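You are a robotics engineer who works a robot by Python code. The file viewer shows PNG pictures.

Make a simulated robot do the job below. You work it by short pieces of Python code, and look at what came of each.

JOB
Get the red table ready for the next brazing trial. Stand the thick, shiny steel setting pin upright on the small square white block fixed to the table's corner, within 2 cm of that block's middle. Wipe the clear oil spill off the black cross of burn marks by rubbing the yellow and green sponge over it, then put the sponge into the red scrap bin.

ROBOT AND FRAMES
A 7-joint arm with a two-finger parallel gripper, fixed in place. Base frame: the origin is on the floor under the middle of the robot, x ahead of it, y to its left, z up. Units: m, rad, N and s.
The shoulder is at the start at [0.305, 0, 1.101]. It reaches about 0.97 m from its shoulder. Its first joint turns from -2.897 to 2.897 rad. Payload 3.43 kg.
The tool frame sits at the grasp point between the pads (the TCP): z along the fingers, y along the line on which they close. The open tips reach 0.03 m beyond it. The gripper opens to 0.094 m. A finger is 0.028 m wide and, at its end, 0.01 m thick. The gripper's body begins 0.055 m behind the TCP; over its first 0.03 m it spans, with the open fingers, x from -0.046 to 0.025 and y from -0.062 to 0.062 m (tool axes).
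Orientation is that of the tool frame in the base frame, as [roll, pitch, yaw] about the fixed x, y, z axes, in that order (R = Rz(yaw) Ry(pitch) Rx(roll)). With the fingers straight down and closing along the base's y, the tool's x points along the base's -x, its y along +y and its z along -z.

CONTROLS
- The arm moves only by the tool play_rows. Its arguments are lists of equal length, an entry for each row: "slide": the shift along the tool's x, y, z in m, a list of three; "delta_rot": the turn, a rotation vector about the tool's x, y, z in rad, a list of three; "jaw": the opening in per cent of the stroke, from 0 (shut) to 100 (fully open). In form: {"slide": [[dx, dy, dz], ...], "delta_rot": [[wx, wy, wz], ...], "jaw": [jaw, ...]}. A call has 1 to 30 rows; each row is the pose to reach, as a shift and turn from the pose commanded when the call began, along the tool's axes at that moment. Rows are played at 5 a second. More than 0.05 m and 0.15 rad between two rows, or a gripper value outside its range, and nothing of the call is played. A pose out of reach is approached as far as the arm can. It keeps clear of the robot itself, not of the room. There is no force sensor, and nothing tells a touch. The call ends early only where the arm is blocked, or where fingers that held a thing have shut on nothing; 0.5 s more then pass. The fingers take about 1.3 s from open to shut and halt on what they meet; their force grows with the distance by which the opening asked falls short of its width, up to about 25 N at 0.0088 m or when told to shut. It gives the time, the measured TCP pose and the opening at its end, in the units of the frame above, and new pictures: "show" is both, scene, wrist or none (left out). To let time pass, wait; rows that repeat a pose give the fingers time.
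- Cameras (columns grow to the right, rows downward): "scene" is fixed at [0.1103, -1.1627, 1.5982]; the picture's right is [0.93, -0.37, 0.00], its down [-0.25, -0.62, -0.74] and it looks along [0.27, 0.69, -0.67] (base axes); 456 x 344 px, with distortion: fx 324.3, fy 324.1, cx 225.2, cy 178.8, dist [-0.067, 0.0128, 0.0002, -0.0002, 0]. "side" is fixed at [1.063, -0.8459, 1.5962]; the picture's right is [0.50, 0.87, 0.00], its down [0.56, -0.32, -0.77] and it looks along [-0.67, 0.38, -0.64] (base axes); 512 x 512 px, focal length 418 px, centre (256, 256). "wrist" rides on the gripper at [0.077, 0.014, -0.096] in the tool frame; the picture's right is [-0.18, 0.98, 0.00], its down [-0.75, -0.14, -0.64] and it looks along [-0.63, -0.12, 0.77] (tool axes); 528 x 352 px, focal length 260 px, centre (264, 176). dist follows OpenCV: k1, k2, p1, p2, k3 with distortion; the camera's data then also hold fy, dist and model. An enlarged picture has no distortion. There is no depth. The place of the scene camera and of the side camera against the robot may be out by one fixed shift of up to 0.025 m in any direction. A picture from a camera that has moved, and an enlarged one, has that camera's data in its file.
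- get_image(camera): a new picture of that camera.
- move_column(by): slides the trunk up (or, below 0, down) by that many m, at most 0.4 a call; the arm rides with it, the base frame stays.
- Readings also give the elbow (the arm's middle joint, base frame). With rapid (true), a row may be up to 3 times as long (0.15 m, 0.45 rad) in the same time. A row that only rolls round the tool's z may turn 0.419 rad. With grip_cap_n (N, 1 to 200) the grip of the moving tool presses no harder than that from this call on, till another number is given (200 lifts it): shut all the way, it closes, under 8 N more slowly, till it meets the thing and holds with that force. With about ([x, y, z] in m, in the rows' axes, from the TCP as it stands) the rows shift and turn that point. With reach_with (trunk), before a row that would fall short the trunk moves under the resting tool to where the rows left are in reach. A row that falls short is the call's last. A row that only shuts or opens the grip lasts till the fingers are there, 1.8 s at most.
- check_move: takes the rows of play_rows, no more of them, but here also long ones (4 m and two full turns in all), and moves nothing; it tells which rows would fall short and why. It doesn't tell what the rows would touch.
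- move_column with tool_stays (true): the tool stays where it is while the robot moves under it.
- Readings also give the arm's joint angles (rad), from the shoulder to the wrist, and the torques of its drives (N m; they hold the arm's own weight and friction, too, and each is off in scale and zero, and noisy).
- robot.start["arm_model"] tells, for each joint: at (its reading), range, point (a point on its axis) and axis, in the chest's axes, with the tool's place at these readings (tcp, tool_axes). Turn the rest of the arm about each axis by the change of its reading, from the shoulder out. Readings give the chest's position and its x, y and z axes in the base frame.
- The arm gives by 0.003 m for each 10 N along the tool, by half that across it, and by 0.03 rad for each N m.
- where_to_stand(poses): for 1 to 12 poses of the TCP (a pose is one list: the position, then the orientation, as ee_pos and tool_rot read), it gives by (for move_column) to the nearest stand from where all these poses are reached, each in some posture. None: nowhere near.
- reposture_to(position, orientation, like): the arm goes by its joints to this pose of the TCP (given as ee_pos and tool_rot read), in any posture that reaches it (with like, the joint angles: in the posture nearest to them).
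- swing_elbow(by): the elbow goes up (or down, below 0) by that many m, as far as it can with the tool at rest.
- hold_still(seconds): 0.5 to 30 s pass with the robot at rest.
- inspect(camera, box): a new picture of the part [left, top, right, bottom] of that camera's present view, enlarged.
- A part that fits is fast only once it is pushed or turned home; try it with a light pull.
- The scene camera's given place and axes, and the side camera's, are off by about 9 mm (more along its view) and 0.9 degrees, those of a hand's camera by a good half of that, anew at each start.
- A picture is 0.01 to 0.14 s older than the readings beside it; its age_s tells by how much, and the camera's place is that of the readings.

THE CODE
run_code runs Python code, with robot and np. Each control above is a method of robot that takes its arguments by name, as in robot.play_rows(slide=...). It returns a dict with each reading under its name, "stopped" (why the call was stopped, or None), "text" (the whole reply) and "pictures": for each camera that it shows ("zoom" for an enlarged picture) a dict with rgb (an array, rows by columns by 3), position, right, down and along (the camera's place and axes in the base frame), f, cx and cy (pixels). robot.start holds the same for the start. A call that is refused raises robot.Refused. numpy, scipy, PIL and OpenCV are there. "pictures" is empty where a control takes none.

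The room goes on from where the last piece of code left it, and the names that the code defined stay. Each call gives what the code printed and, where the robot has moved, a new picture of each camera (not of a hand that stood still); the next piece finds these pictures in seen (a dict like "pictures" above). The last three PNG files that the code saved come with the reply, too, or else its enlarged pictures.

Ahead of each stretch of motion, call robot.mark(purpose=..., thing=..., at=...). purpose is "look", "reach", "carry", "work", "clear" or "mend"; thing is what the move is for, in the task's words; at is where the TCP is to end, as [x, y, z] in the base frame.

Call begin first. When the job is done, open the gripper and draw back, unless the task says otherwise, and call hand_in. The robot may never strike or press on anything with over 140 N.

Request:
begin()

```text
The code runs in /workdir/runs/start0.
time_s: 0.0
ee_pos: [0.676, -0.1691, 1.1934]
tool_rot: [3.14, -0.003, 3.14]
gripper_width: 0.0941
joint angles: [1.335, 1.845, -0.967, 1.909, 2.075, -2.011, 0.775]
joint torques: [-1.16, 16.06, 12.2, -2.27, -0.12, -0.01, -0.04]
elbow: [0.4242, -0.3632, 1.2305]
trunk travel left (down, up): [-0.216, 0.274]
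chest position: [0.3057, 0.0011, 1.1004]
chest axes: [[1.0, -0.0004, -0.0014], [0.0004, 1.0, 0.0006], [0.0014, -0.0006, 1.0]]
at 0 s; pictures: scene, wrist, side
```

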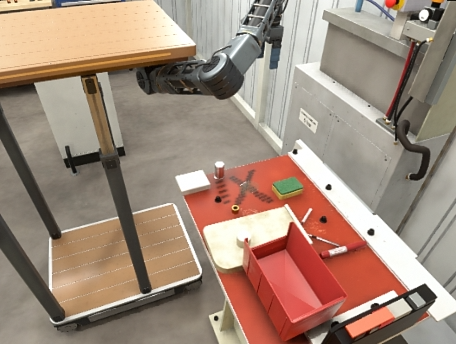

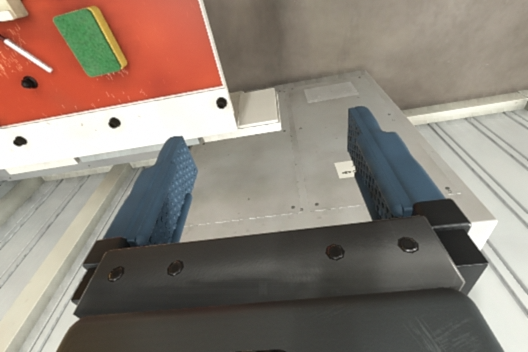

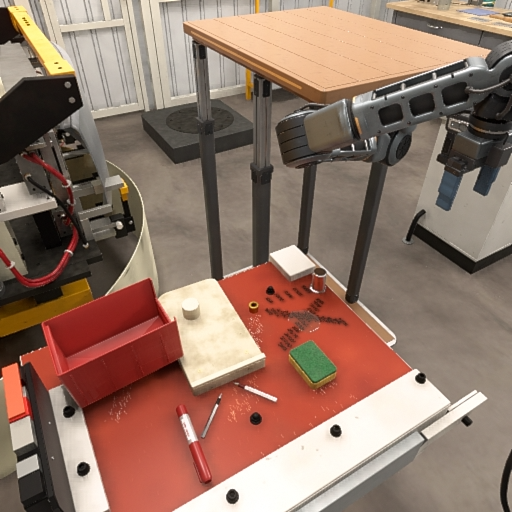

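```python
print(robot.start.keys())
for k,v in robot.start.items():
    if k!='pictures': print(k,v)
for c,p in robot.start['pictures'].items():
    print(c,{k:v for k,v in p.items() if k!='rgb'})
z1=robot.inspect(camera='scene',box=[165,140,325,260])
z2=robot.inspect(camera='side',box=[230,235,390,395])
print(z1['text']);print({k:v for k,v in z1['pictures']['zoom'].items() if k!='rgb'}, z1['pictures']['zoom']['rgb'].shape)
print({k:v for k,v in z2['pictures']['zoom'].items() if k!='rgb'}, z2['pictures']['zoom']['rgb'].shape)
```

```text
dict_keys(['stopped', 'text', 'time_s', 'ee_pos', 'tool_rot', 'gripper_width', 'joint angles', 'joint torques', 'elbow', 'trunk travel left (down, up)', 'chest position', 'chest axes', 'pictures', 'arm_model'])
stopped None
text time_s: 0.0
ee_pos: [0.676, -0.1691, 1.1934]
tool_rot: [3.14, -0.003, 3.14]
gripper_width: 0.0941
joint angles: [1.335, 1.845, -0.967, 1.909, 2.075, -2.011, 0.775]
joint torques: [-1.16, 16.06, 12.2, -2.27, -0.12, -0.01, -0.04]
elbow: [0.4242, -0.3632, 1.2305]
trunk travel left (down, up): [-0.216, 0.274]
chest position: [0.3057, 0.0011, 1.1004]
chest axes: [[1.0, -0.0004, -0.0014], [0.0004, 1.0, 0.0006], [0.0014, -0.0006, 1.0]]
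time_s 0.0
ee_pos [0.676, -0.1691, 1.1934]
tool_rot [3.14, -0.003, 3.14]
gripper_width 0.0941
joint angles [1.335, 1.845, -0.967, 1.909, 2.075, -2.011, 0.775]
joint torques [-1.16, 16.06, 12.2, -2.27, -0.12, -0.01, -0.04]
elbow [0.4242, -0.3632, 1.2305]
trunk travel left (down, up) [-0.216, 0.274]
chest position [0.3057, 0.0011, 1.1004]
chest axes [[1.0, -0.0004, -0.0014], [0.0004, 1.0, 0.0006], [0.0014, -0.0006, 1.0]]
arm_model {'at': [1.3357, 1.84516, -0.96726, 1.90922, 2.0745, -2.0101, 0.77458], 'range': [[-2.86234, 2.86234], [-1.46608, 2.16421], [-2.56563, 2.56563], [0.03491, 2.56563], [-2.86234, 2.86234], [-2.00713, 2.00713], [-3.00197, 3.00197]], 'point': [[-0.0016, 0.0007, 0.1013], [-0.0015, 0.0006, 0.0013], [0.0256, -0.1125, 0.0341], [0.1185, -0.363, 0.1321], [0.2106, -0.3207, 0.1979], [0.3676, -0.167, 0.3014], [0.3677, -0.167, 0.2314]], 'axis': [[0.0014, -0.0006, -1.0], [-0.9725, -0.233, -0.0012], [0.2239, -0.936, 0.2718], [-0.605, 0.0851, 0.7916], [0.6464, 0.633, 0.426], [0.6991, -0.715, 0.0015], [0.0016, -0.0006, -1.0]], 'slides': [False, False, False, False, False, False, False], 'tcp': [0.3679, -0.1671, 0.0964], 'tool_axes': [[-1.0, 0.0004, -0.0016], [0.0004, 1.0, -0.0006], [0.0016, -0.0006, -1.0]]}
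scene {'position': array([ 0.1103, -1.1627,  1.5982]), 'right': array([ 0.9296, -0.3686,  0.    ]), 'down': array([-0.2475, -0.6241, -0.7411]), 'along': array([ 0.2732,  0.689 , -0.6713]), 'f': 324.3, 'cx': 225.2, 'cy': 178.8, 'fy': 324.1, 'dist': array([-0.067 ,  0.0128,  0.0002, -0.0002,  0.    ]), 'model': 'radial', 'age_s': 0.044}
wrist {'position': array([ 0.6009, -0.1544,  1.2907]), 'right': array([1.849e-01, 9.828e-01, 2.000e-04]), 'down': array([ 0.7543, -0.142 ,  0.641 ]), 'along': array([ 0.6299, -0.1184, -0.7676]), 'f': 259.9, 'cx': 264.0, 'cy': 176.0, 'age_s': 0.022}
side {'position': array([ 1.063 , -0.8459,  1.5962]), 'right': array([0.4952, 0.8688, 0.    ]), 'down': array([ 0.5564, -0.3172, -0.768 ]), 'along': array([-0.6672,  0.3803, -0.6405]), 'f': 418.1, 'cx': 256.0, 'cy': 256.0, 'age_s': 0.043}
2.82 times; it has an f, cx and cy of its own
{'position': array([ 0.1103, -1.1627,  1.5982]), 'right': array([ 0.9296, -0.3686,  0.    ]), 'down': array([-0.2475, -0.6241, -0.7411]), 'along': array([ 0.2732,  0.689 , -0.6713]), 'f': 915.6, 'cx': 171.0, 'cy': 112.6, 'age_s': 0.044} (347, 456, 3)
{'position': array([ 1.063 , -0.8459,  1.5962]), 'right': array([0.4952, 0.8688, 0.    ]), 'down': array([ 0.5564, -0.3172, -0.768 ]), 'along': array([-0.6672,  0.3803, -0.6405]), 'f': 1337.8, 'cx': 83.2, 'cy': 67.2, 'age_s': 0.043} (512, 512, 3)
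at 0 s; pictures: 002_zoom.png, 003_zoom.png
```

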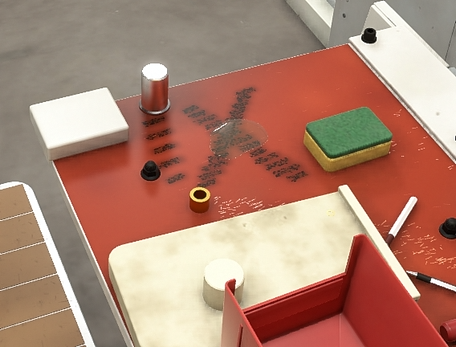

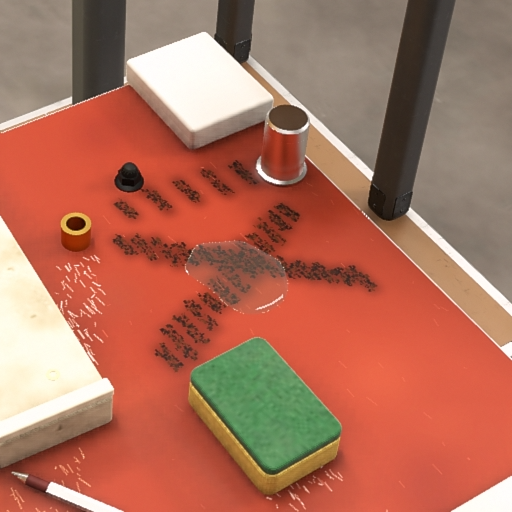

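```python
from PIL import Image, ImageDraw
import cv2
from scipy.spatial.transform import Rotation as Rot
def zoom(cam,box):
    return robot.inspect(camera=cam,box=box)['pictures']['zoom']
def save(p,name,scale=2,grid=None,marks=None):
    im=Image.fromarray(p['rgb'] if isinstance(p,dict) else p)
    im=im.resize((int(im.width*scale),int(im.height*scale)),Image.BICUBIC)
    d=ImageDraw.Draw(im)
    if grid:
        for x in range(0,int(im.width/scale),grid):
            d.line([((x+.5)*scale,0),((x+.5)*scale,8)],fill=(0,255,255)); d.text((x*scale+2,8),str(x),fill=(0,0,255))
        for y in range(0,int(im.height/scale),grid):
            d.line([(0,(y+.5)*scale),(8,(y+.5)*scale)],fill=(0,255,255)); d.text((10,y*scale-4),str(y),fill=(0,0,255))
    if marks is not None:
        for m in marks:
            x,y=(m[0]+.5)*scale,(m[1]+.5)*scale
            d.line([(x-4,y),(x+4,y)],fill=(0,255,255));d.line([(x,y-4),(x,y+4)],fill=(0,255,255))
    im.save(name)
def ray(p,u,v):
    x=(u-p['cx'])/p['f'];y=(v-p['cy'])/p.get('fy',p['f'])
    if p.get('dist') is not None:
        K=np.array([[p['f'],0,p['cx']],[0,p['fy'],p['cy']],[0,0,1]])
        x,y=cv2.undistortPoints(np.array([[[u,v]]],float),K,np.array(p['dist']))[0,0]
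    d=p['right']*x+p['down']*y+p['along']
    return np.array(p['position']),d/np.linalg.norm(d)
def onz(p,u,v,z):
    o,d=ray(p,u,v);return o+d*(z-o[2])/d[2]
def proj(p,X):
    r=np.array(X)-p['position'];z=r@p['along']
    x=r@p['right']/z;y=r@p['down']/z
    if p.get('dist') is not None:
        k=p['dist'];r2=x*x+y*y;s=1+k[0]*r2+k[1]*r2*r2
        x,y=x*s+2*k[2]*x*y+k[3]*(r2+2*x*x),y*s+k[2]*(r2+2*y*y)+2*k[3]*x*y
    return np.array([p['cx']+p['f']*x,p['cy']+p.get('fy',p['f'])*y])
def tri(*obs):
    A=np.zeros((3,3));b=np.zeros(3);rs=[]
    for p,u,v in obs:
        o,d=ray(p,u,v);M=np.eye(3)-np.outer(d,d);A+=M;b+=M@o;rs.append((o,M))
    X=np.linalg.solve(A,b)
    return X,[round(float(np.linalg.norm(M@(X-o))),4) for o,M in rs]
np.set_printoptions(precision=4,suppress=True)
A1=zoom('scene',[170,150,246,207]);B1=zoom('side',[260,235,346,321])
save(A1,'a1.png',2,50);save(B1,'b1.png',2,50)
print(A1['rgb'].shape,B1['rgb'].shape)
```

```text
(347, 456, 3) (512, 512, 3)
at 0 s; pictures: a1.png, b1.png
```

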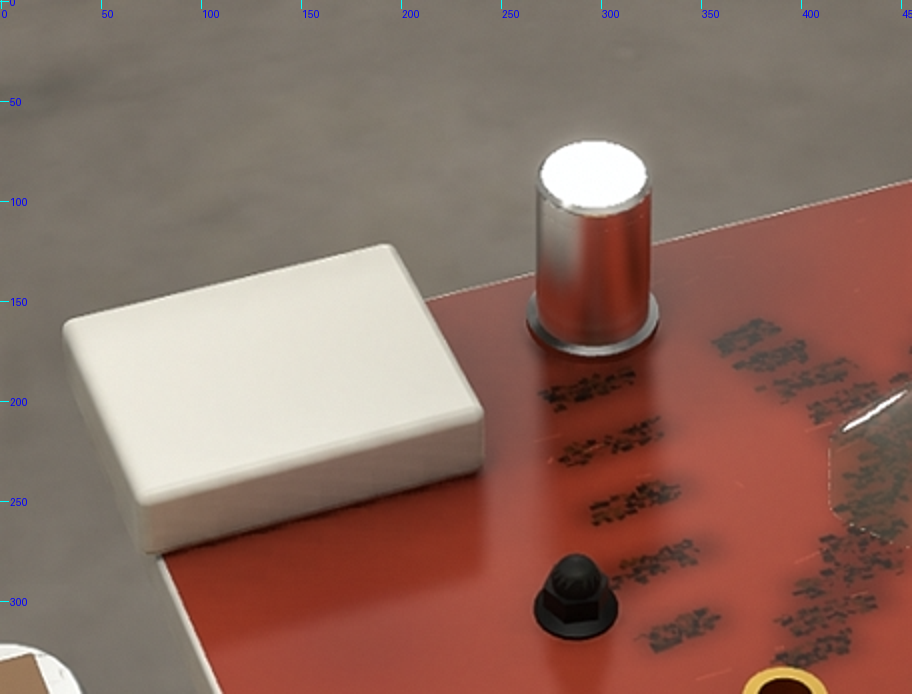

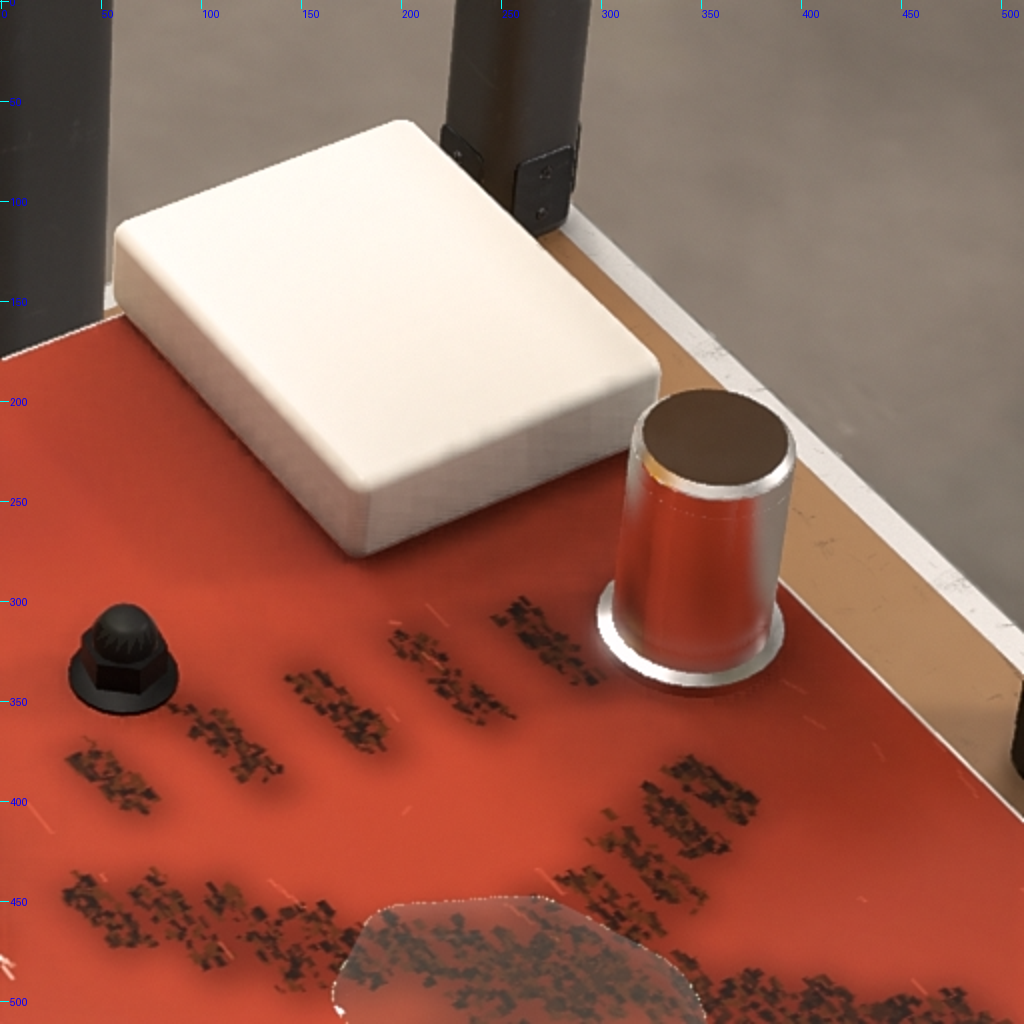

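```python
for n,a,b in [('b x-y+',(31,161),(200,58)),('b x+y+',(195,121),(331,181)),('b x+y-',(241,205),(181,244)),('b x-y-',(71,250),(56,113)),('b bot x+y-',(241,234),(179,280)),('pintop',(297,87.5),(357.5,218.5)),('pinbase',(296.5,157),(345,311)),('nut top',(288,284),(63,311)),('nutbase',(288,303),(62,337))]:
    print(n,*tri((A1,*a),(B1,*b)))
A2=zoom('scene',[235,160,311,217]);B2=zoom('side',[270,305,356,391])
save(A2,'a2.png',2,50);save(B2,'b2.png',2,50)
W0=zoom('wrist',[0,0,240,160]);save(W0,'w0.png',2,50)
```

```text
b x-y+ [ 0.2645 -0.2653  0.8127] [0.0081, 0.0081]
b x+y+ [ 0.3711 -0.2615  0.8089] [0.0087, 0.0087]
b x+y- [ 0.3717 -0.3469  0.8089] [0.0075, 0.0075]
b x-y- [ 0.2656 -0.3507  0.813 ] [0.0076, 0.0076]
b bot x+y- [ 0.371  -0.3462  0.7848] [0.0078, 0.0078]
pintop [ 0.4283 -0.2924  0.843 ] [0.009, 0.009]
pinbase [ 0.4275 -0.2918  0.785 ] [0.0086, 0.0086]
nut top [ 0.3765 -0.4136  0.8022] [0.0072, 0.0072]
nutbase [ 0.3764 -0.4135  0.7859] [0.0069, 0.0069]
at 0 s; pictures: a2.png, b2.png, w0.png
```

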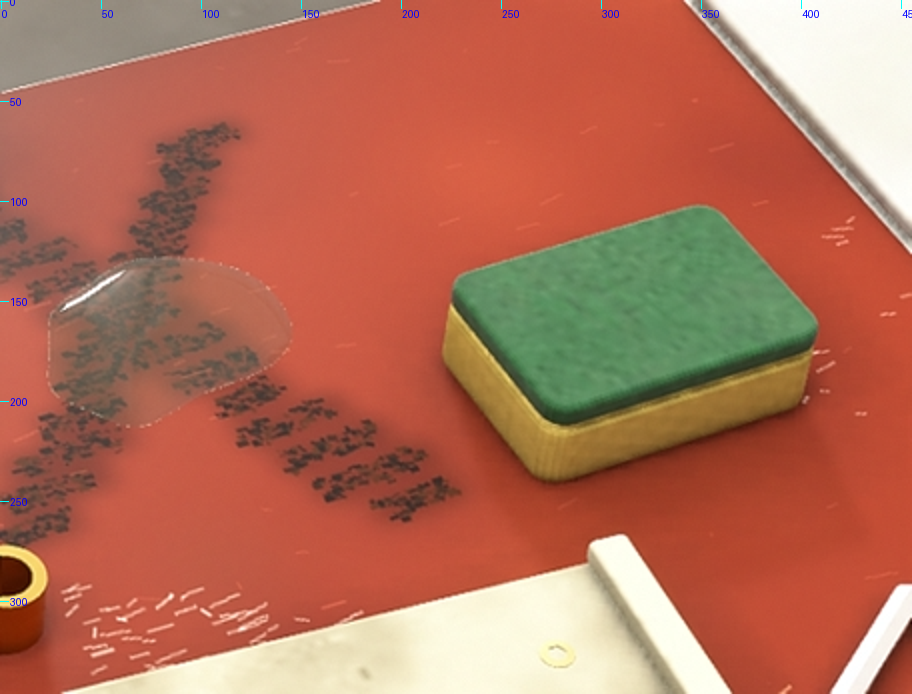

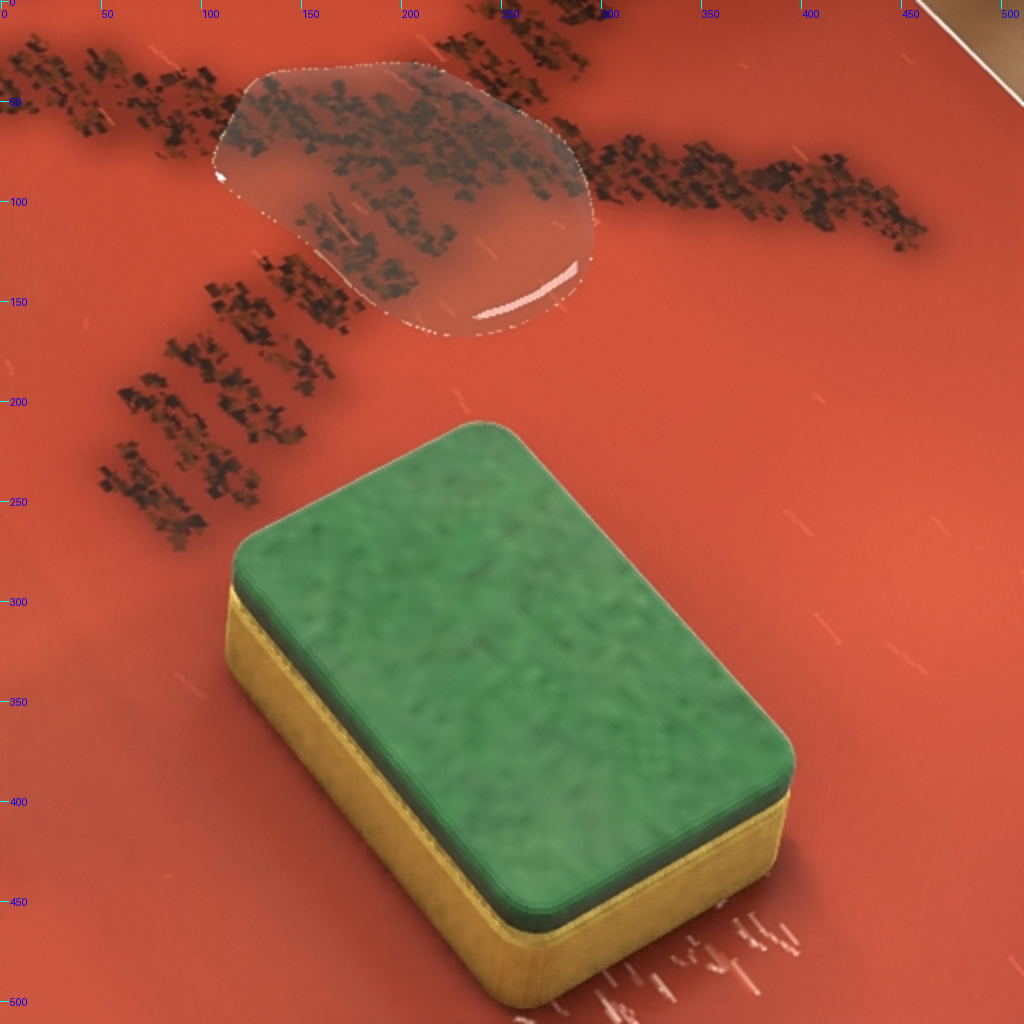

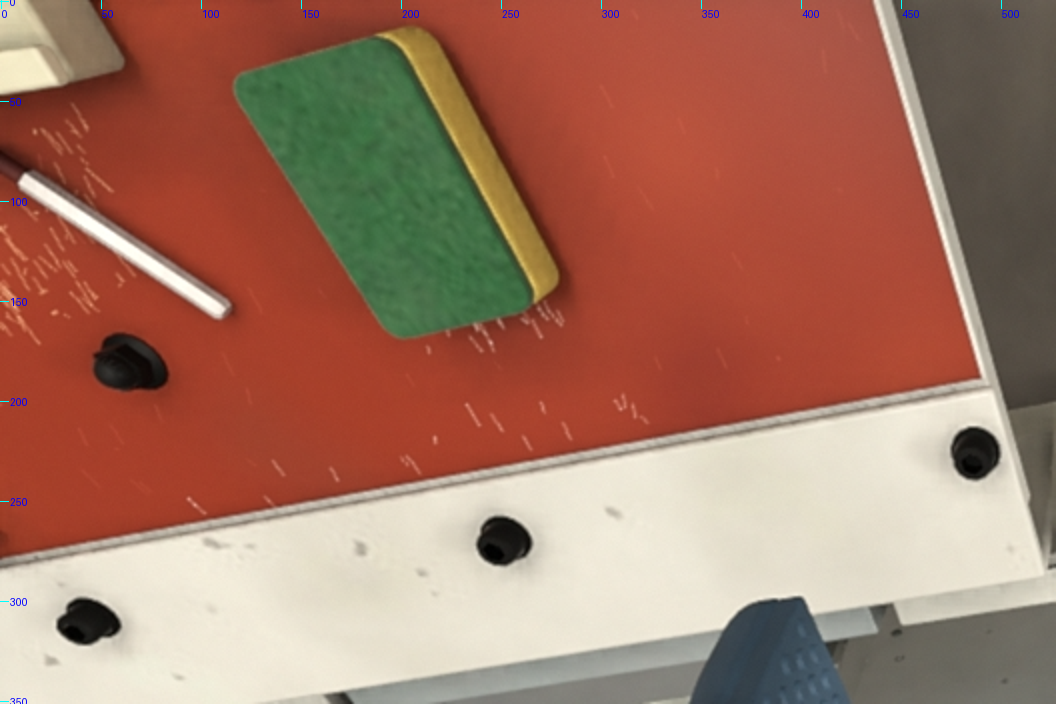

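```python
S=robot.start['pictures']
print('wood corner',tri((S['scene'],196,45),(S['side'],326,93)))
A3=zoom('scene',[230,0,330,76]);B3=zoom('side',[412,120,512,220])
save(A3,'a3.png',2,50);save(B3,'b3.png',2,50)
im=Image.new('RGB',(912+1024,1024));im.paste(Image.fromarray(S['scene']['rgb']).resize((912,688),Image.BICUBIC),(0,0));im.paste(Image.fromarray(S['side']['rgb']).resize((1024,1024),Image.BICUBIC),(912,0));im.save('both.png')
```

```text
wood corner (array([ 0.3681, -0.2861,  1.2887]), [0.0121, 0.0121])
at 0 s; pictures: a3.png, b3.png, both.png
```

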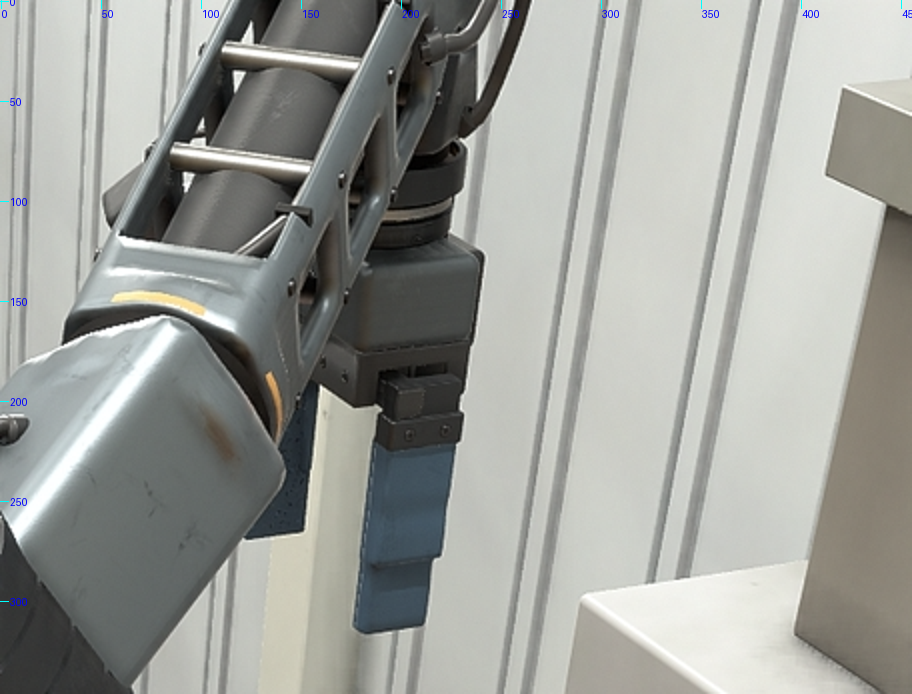

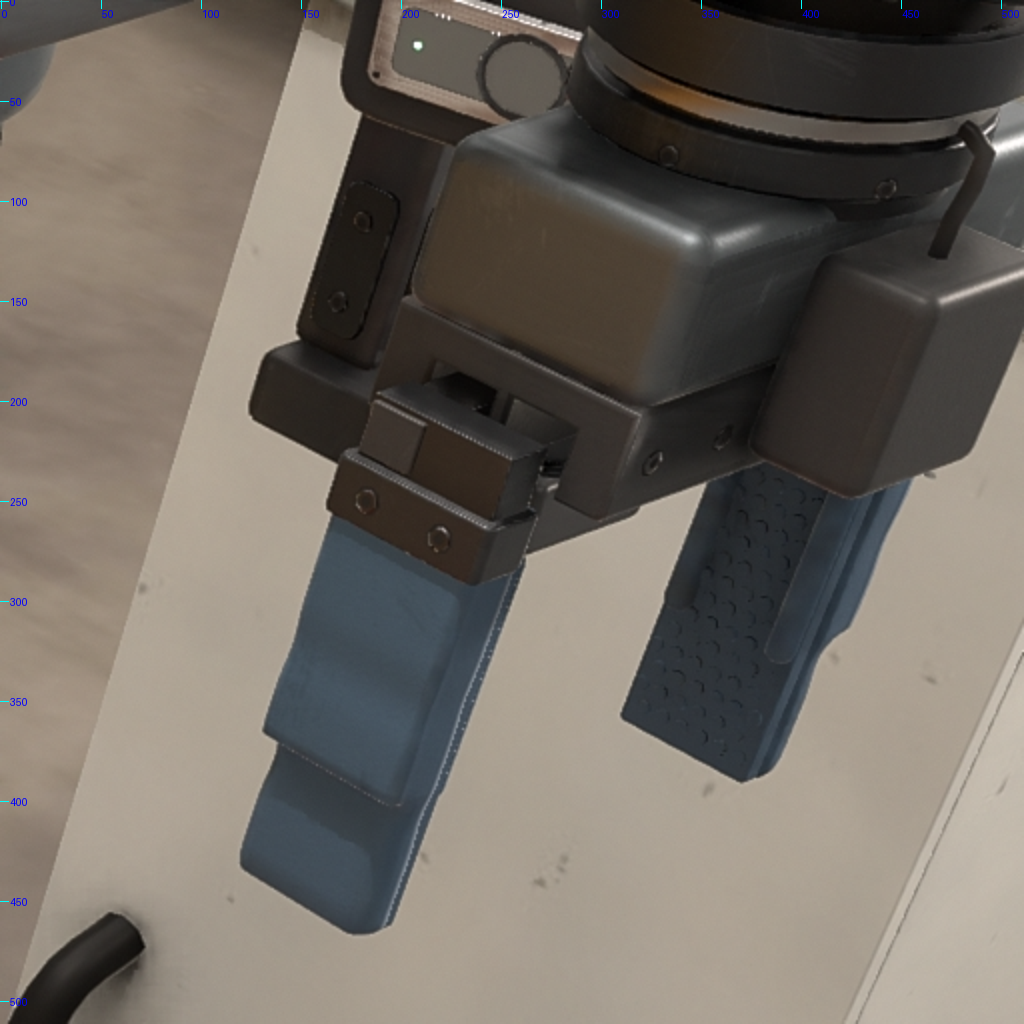

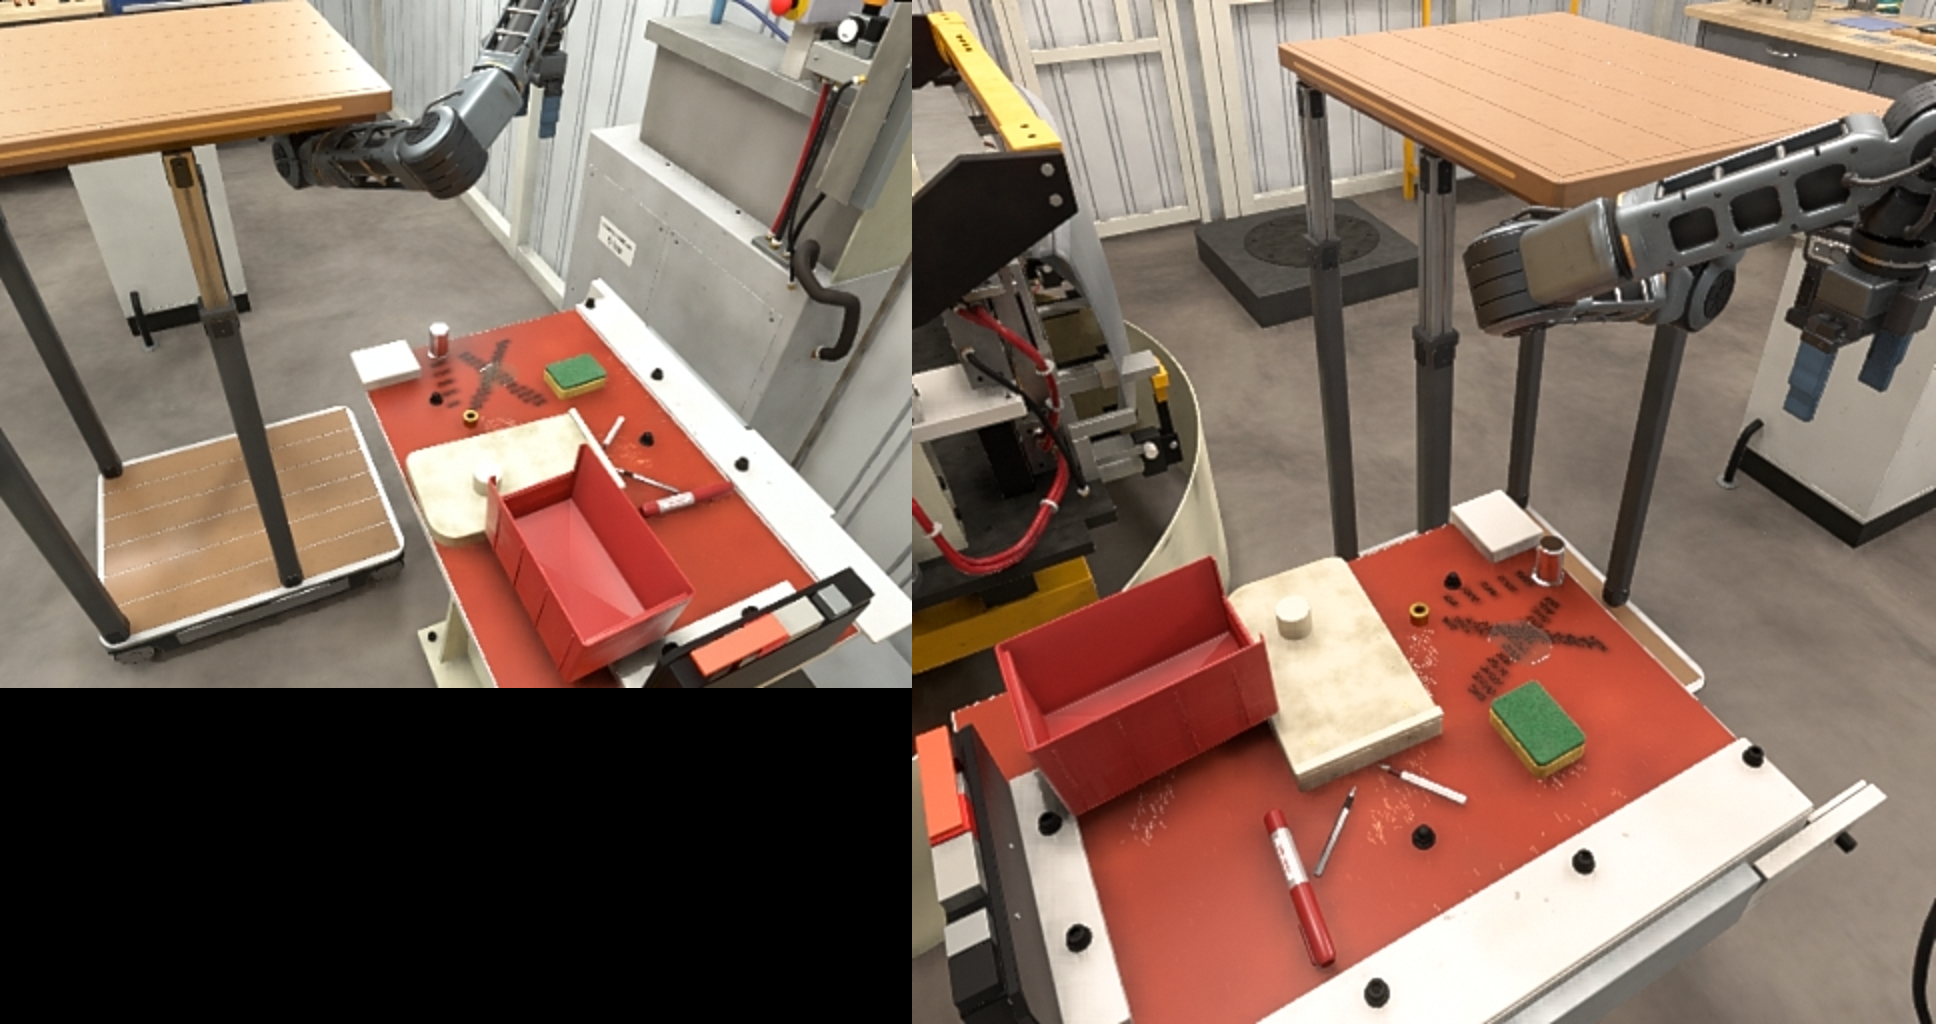

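```python
A4=zoom('scene',[280,140,400,245]);B4=zoom('side',[215,340,445,512])
save(A4,'a4.png',2.5,50);save(B4,'b4.png',2.5,50)
print(A4['rgb'].shape,B4['rgb'].shape)
W1=zoom('wrist',[140,80,440,280]);save(W1,'w1.png',2,50)
```

```text
(347, 456, 3) (512, 512, 3)
at 0 s; pictures: a4.png, b4.png, w1.png
```

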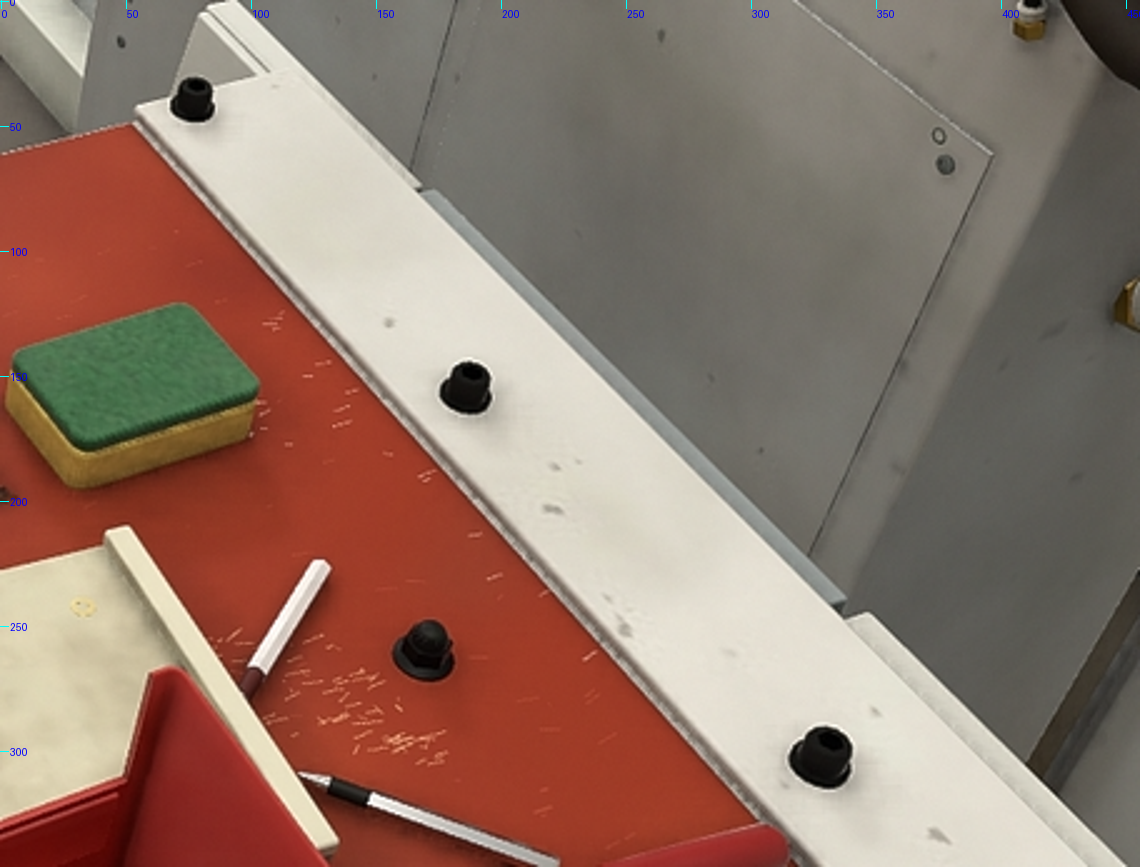

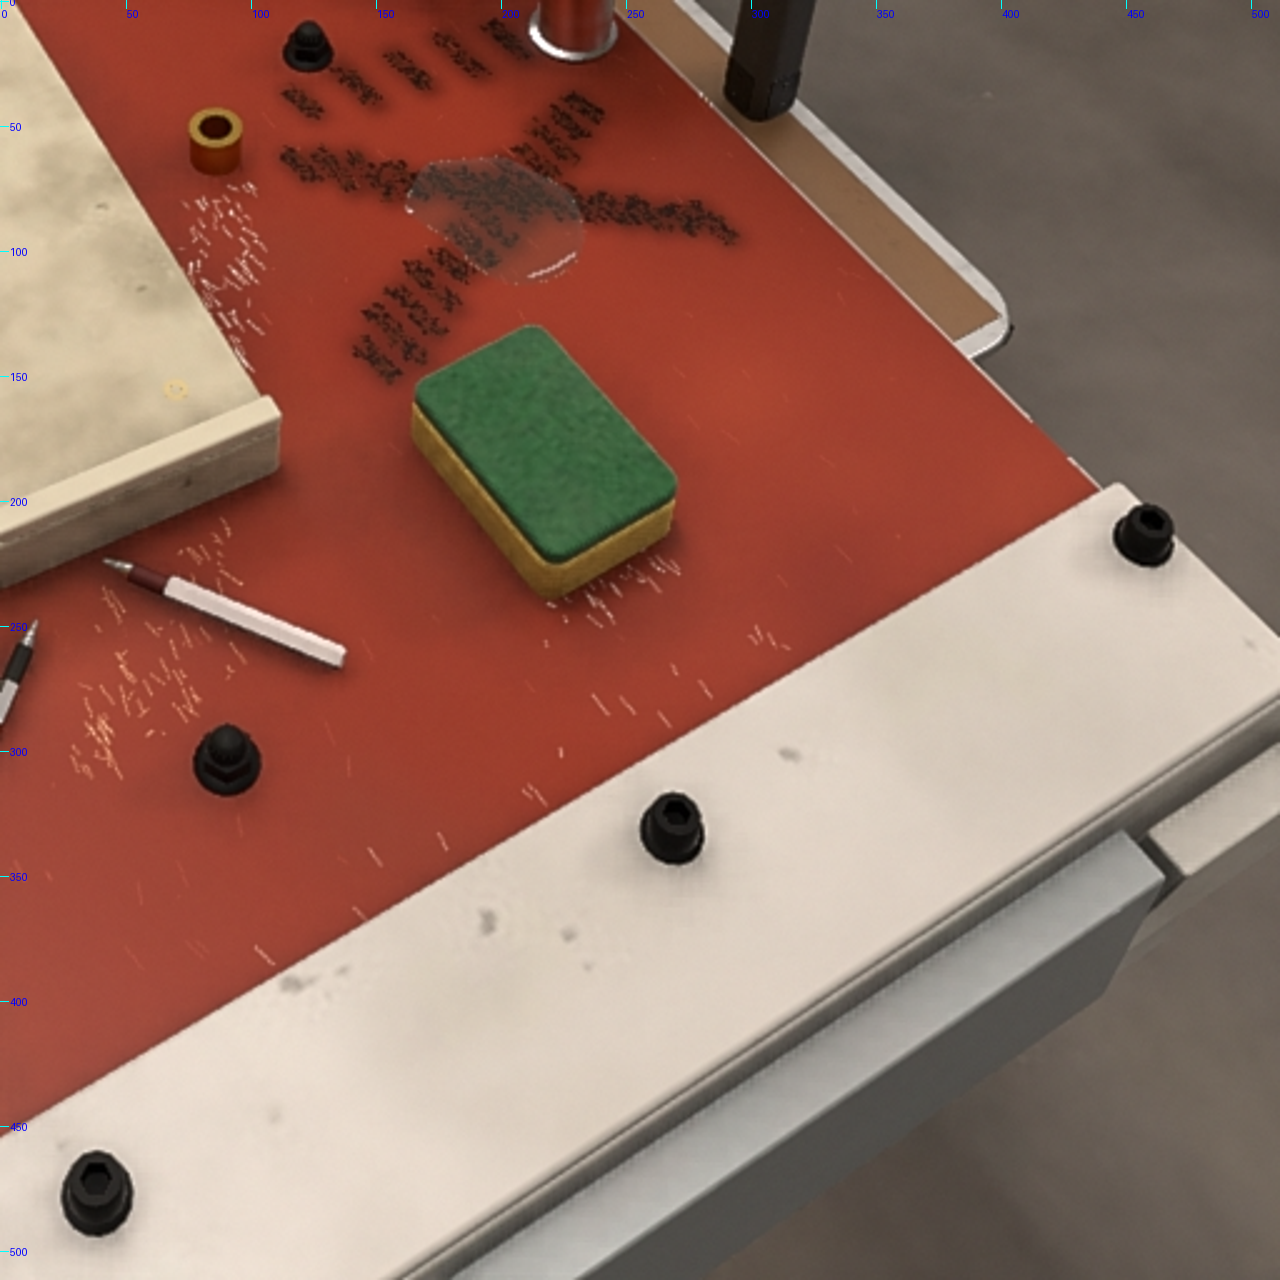

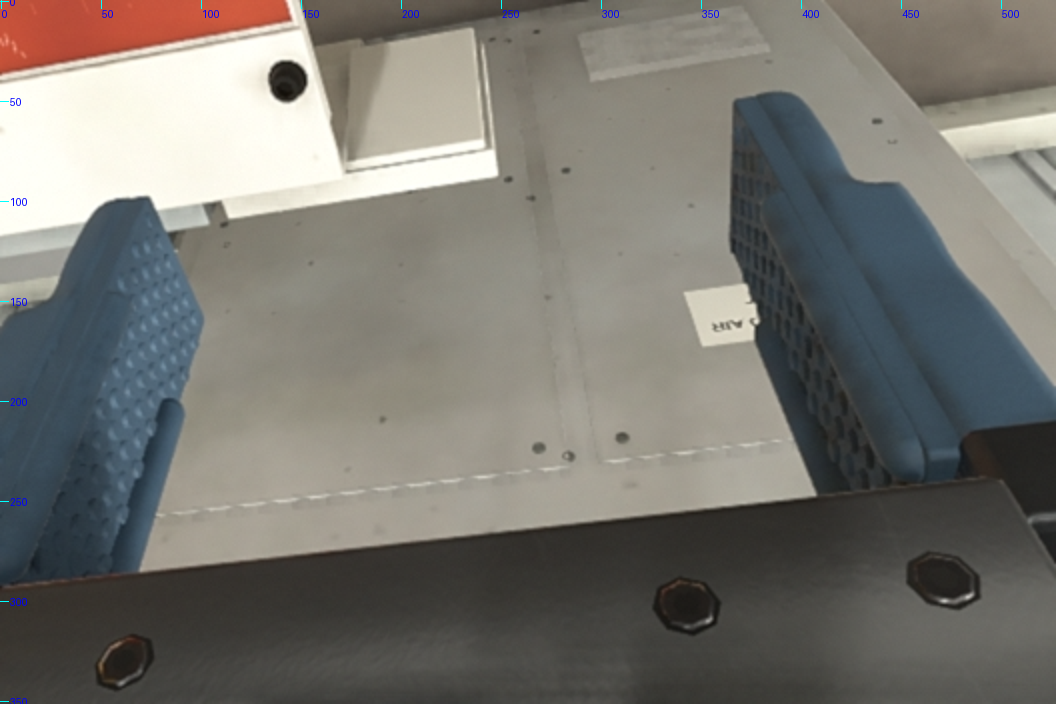

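```python
from scipy.optimize import least_squares
def RT(r): return Rot.from_euler('xyz',r['tool_rot']).as_matrix(),np.array(r['ee_pos'])
R0,P0=RT(robot.start)
def tag(p,cam,st=None):
    p['cam']=cam
    if st is not None: p['Rt'],p['Pt']=RT(st)
    return p
for p in (A1,A2,A3,A4,S['scene']): tag(p,'scene')
for p in (B1,B2,B3,B4,S['side']): tag(p,'side')
for p in (W0,W1,S['wrist']): tag(p,'wrist',robot.start)
F0={'scene':324.3,'side':418.1,'wrist':259.9}
def corr(p,x):
    q=dict(p);c=p['cam']
    if c=='wrist':
        Rm=Rot.from_rotvec(p['Rt']@x[15:18]).as_matrix();q['position']=p['position']+p['Rt']@x[12:15]
    else:
        i=0 if c=='scene' else 6
        Rm=Rot.from_rotvec(x[i+3:i+6]).as_matrix();q['position']=p['position']+x[i:i+3]+x[18:21]
    for k in('right','down','along'): q[k]=Rm@p[k]
    return q
OBS={}
def add(n,p,u,v,s=1,sig=0.4): OBS.setdefault(n,[]).append((p,u/s,v/s,sig))
for n,a,b in [('b-+',(31,161),(200,58)),('b++',(195,121),(331,181)),('b+-',(241,205),(181,244)),('b--',(71,250),(56,113)),('bbot',(241,234),(179,280))]:
    add(n,A1,*a,sig=.6);add(n,B1,*b,sig=.6)
for n,a,b in [('pintop',(297,87.5),(357.5,218.5)),('pinbase',(296.5,157),(345,311)),('nutbase',(288,303),(62,337))]:
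    add(n,A1,*a,sig=.25);add(n,B1,*b,sig=.25)
for n,a,b,w in [('s1',(389,323),(789,754),(613,512)),('s2',(553,509),(488,922),(361,548)),('s3',(555,467),(569,935),(422,573)),('s4',(625,630),(291,985),(211,543)),('bolt1',(197,85),(1152,519),(974,461)),('bolt2',(471,372),(676,812),(496,549)),('bolt3',(829,740),(96,1178),(77,629)),('penend',(322,565),(343,657),(226,310)),('penj',(256,669),(167,587),(24,180))]:
    sg=.25 if n[0]=='s' else .5
    add(n,A4,*a,2.5,sg);add(n,B4,*b,2.5,sg);add(n,W0,*w,2,sg)
add('ring',A4,83,607,2.5,.25);add('ring',B4,176,389,2.5,.25)
add('brass',A2,5,575,2,.3);add('brass',B4,215,127,2.5,.3)
add('wood',S['scene'],196,45,1,1.5);add('wood',S['side'],326,92,1,1.5)
# known points: (pic,u,v,sig,Rt,Pt,local point as (sx,y,z))
KN=[(B3,311,358,.4,R0,P0,(1,.047,.03)),(B3,372,391,.4,R0,P0,(-1,.047,.03)),(A3,152,265,.4,R0,P0,(-1,.047,.03)),(A3,195,314.5,.8,R0,P0,(0,-.055,.03)),(B3,195,462,.6,R0,P0,(-1,-.047,.03)),
 (W1,74.5,99,1.5,R0,P0,(1,-.047,.03)),(W1,102,160,1.5,R0,P0,(-1,-.047,.03)),(W1,367,50,1.5,R0,P0,(1,.047,.03)),(W1,365.5,125,1.5,R0,P0,(-1,.047,.03))]
LEVEL=[['s1','s2','s3','s4'],['bolt1','bolt2','bolt3'],['b-+','b++','b+-','b--']]
VERT=[('pintop','pinbase')]
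def ba(verbose=True):
    global X,PT
    names=list(OBS)
    x0=np.concatenate([np.zeros(21),[.012,0]]+[tri(*[o[:3] for o in OBS[n]])[0] for n in names])
    def res(x):
        r=[]
        for i,c in((0,'scene'),(6,'side')):
            p=S[c];r+=[x[i:i+3]@p['right']/.006,x[i:i+3]@p['down']/.006,x[i:i+3]@p['along']/.01]+list(x[i+3:i+6]/.011)
        r+=list(x[12:15]/.004)+list(x[15:18]/.006)+list(x[18:21]/.012)+[(x[21]-.012)/.003,x[22]/.001]
        pts={n:x[23+3*i:26+3*i] for i,n in enumerate(names)}
        cache={}
        def cp(p):
            if id(p) not in cache: cache[id(p)]=corr(p,x)
            return cache[id(p)]
        for n in names:
            for p,u,v,sg in OBS[n]:
                r+=list((proj(cp(p),pts[n])-[u,v])*F0[p['cam']]/p['f']/sg)
        for p,u,v,sg,Rm,P,l in KN:
            r+=list((proj(cp(p),P+Rm@np.array([l[0]*x[21],l[1],l[2]+x[22]]))-[u,v])*F0[p['cam']]/p['f']/sg)
        for g in LEVEL:
            z=np.array([pts[n][2] for n in g]);r+=list((z-z.mean())/.0005)
        for a,b in VERT: r+=list((pts[a]-pts[b])[:2]/.0005)
        return np.array(r)
    s=least_squares(res,x0,loss='soft_l1',f_scale=2,x_scale=.01)
    X=s.x[:23];PT={n:s.x[23+3*i:26+3*i] for i,n in enumerate(names)}
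    sd=np.sqrt(np.diag(np.linalg.inv(s.jac.T@s.jac)))
    if verbose:
        print('cost',s.cost,len(s.fun)-len(s.x),'max',np.abs(s.fun).max());print(X)
        for i,n in enumerate(names): print(n,PT[n],sd[23+3*i:26+3*i])
ba()
def C(p): return corr(p,X)
```

```text
cost 7.9786206630366525 69 max 1.7254541119424942
[ 0.     -0.0007  0.0072  0.0074 -0.0176 -0.0049 -0.0033  0.0019 -0.0082
 -0.0031 -0.0015 -0.0041  0.0069 -0.0003 -0.0021  0.0054 -0.0004 -0.0037
  0.0045  0.0056  0.0002  0.0134  0.0001]
b-+ [ 0.2877 -0.266   0.8271] [0.0039 0.0032 0.0041]
b++ [ 0.3939 -0.2647  0.8271] [0.0032 0.003  0.0041]
b+- [ 0.3946 -0.3484  0.827 ] [0.0032 0.0031 0.0041]
b-- [ 0.2886 -0.3496  0.8271] [0.0039 0.0033 0.0041]
bbot [ 0.3938 -0.3475  0.8028] [0.0033 0.0033 0.0047]
pintop [ 0.45   -0.2954  0.8611] [0.0024 0.0022 0.0035]
pinbase [ 0.4499 -0.2954  0.805 ] [0.0025 0.0022 0.0039]
nutbase [ 0.399  -0.4133  0.8036] [0.0029 0.003  0.004 ]
s1 [ 0.7907 -0.4522  0.809 ] [0.0024 0.0027 0.0035]
s2 [ 0.7868 -0.5796  0.809 ] [0.0027 0.0037 0.0035]
s3 [ 0.804  -0.5586  0.809 ] [0.0027 0.0035 0.0035]
s4 [ 0.7715 -0.6479  0.809 ] [0.0029 0.0043 0.0035]
bolt1 [ 0.7909 -0.2764  0.8229] [0.0021 0.0018 0.0034]
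bolt2 [ 0.7928 -0.5063  0.8229] [0.0026 0.0032 0.0034]
bolt3 [ 0.7967 -0.7325  0.8228] [0.0032 0.005  0.0034]
penend [ 0.6777 -0.5686  0.8058] [0.0025 0.0037 0.0036]
penj [ 0.6198 -0.6107  0.807 ] [0.0026 0.004  0.0036]
ring [ 0.5576 -0.5728  0.8318] [0.0025 0.0038 0.0035]
brass [ 0.434  -0.4844  0.8224] [0.0028 0.0034 0.0038]
wood [ 0.3838 -0.2833  1.2964] [0.0045 0.0049 0.0035]
at 0 s; pictures: none, as the robot has not moved
```

```python
ZT=0.803
print('pin dia',np.linalg.norm(onz(C(A1),269,88,.859)-onz(C(A1),326,88,.859)),np.linalg.norm(onz(C(B1),315,222,.859)-onz(C(B1),398,226,.859)))
print('flange',np.linalg.norm(onz(C(A1),263.5,157,.805)-onz(C(A1),329.5,157,.805)))
oilB=[(213,160),(235,110),(265,74),(340,68),(420,62),(480,88),(550,125),(585,175),(595,230),(580,290),(530,322),(460,336),(400,320),(345,280),(290,230)]
OIL=np.array([onz(C(B2),u/2,v/2,ZT+.001) for u,v in oilB]);print(OIL)
oilA=[(50,315),(90,280),(150,257),(230,267),(280,300),(291,335),(265,372),(200,395),(140,427),(90,415),(50,385)]
print(np.array([onz(C(A2),u/2,v/2,ZT+.001) for u,v in oilA]))
for a,b in [((458,278),(245,540)),((712,207),(793,745)),((555,410),(535,908))]: pass
print('sponge')
for a,b,w in [((458,277),(485,421),(392,42)),((712,207),(793,752),(528,305)),((815,325),(535,905),(395,335)),((555,408),(238,550),(237,80))]:
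    print(*tri((C(A2),a[0]/2,a[1]/2),(C(B2),b[0]/2,b[1]/2),(C(W0),w[0]/2,w[1]/2)))
A5=tag(zoom('scene',[215,215,385,344]),'scene');B5=tag(zoom('side',[30,260,200,430]),'side')
save(A5,'a5.png',2,50);save(B5,'b5.png',2,50)
print('leg',tri((C(S['scene']),110,161),(C(S['side']),261.5,173.5)))
```

```text
pin dia 0.03492186447220936 0.035891457233607926
flange 0.041592802320020446
[[ 0.5013 -0.4251  0.804 ]
 [ 0.492  -0.4135  0.804 ]
 [ 0.4866 -0.4024  0.804 ]
 [ 0.4932 -0.3877  0.804 ]
 [ 0.5002 -0.372   0.804 ]
 [ 0.5127 -0.3653  0.804 ]
 [ 0.5285 -0.3587  0.804 ]
 [ 0.5433 -0.3606  0.804 ]
 [ 0.5563 -0.3677  0.804 ]
 [ 0.5676 -0.3799  0.804 ]
 [ 0.5693 -0.3935  0.804 ]
 [ 0.5652 -0.4078  0.804 ]
 [ 0.5558 -0.4159  0.804 ]
 [ 0.5416 -0.4196  0.804 ]
 [ 0.5251 -0.4219  0.804 ]]
[[ 0.4976 -0.373   0.804 ]
 [ 0.5156 -0.3628  0.804 ]
 [ 0.5375 -0.3598  0.804 ]
 [ 0.5587 -0.373   0.804 ]
 [ 0.5665 -0.3922  0.804 ]
 [ 0.5626 -0.4077  0.804 ]
 [ 0.5479 -0.4195  0.804 ]
 [ 0.5253 -0.4215  0.804 ]
 [ 0.5028 -0.4275  0.804 ]
 [ 0.491  -0.4175  0.804 ]
 [ 0.4851 -0.4014  0.804 ]]
sponge
[ 0.6037 -0.4295  0.8317] [0.0013, 0.0021, 0.0017]
[ 0.6923 -0.4281  0.8328] [0.0011, 0.0012, 0.0008]
[ 0.6936 -0.486   0.8326] [0.0003, 0.0003, 0.0003]
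[ 0.6043 -0.4884  0.8316] [0.0004, 0.0005, 0.0004]
leg (array([ 0.082 , -0.2569,  0.9562]), [0.0036, 0.0036])
at 0 s; pictures: a5.png, b5.png
```

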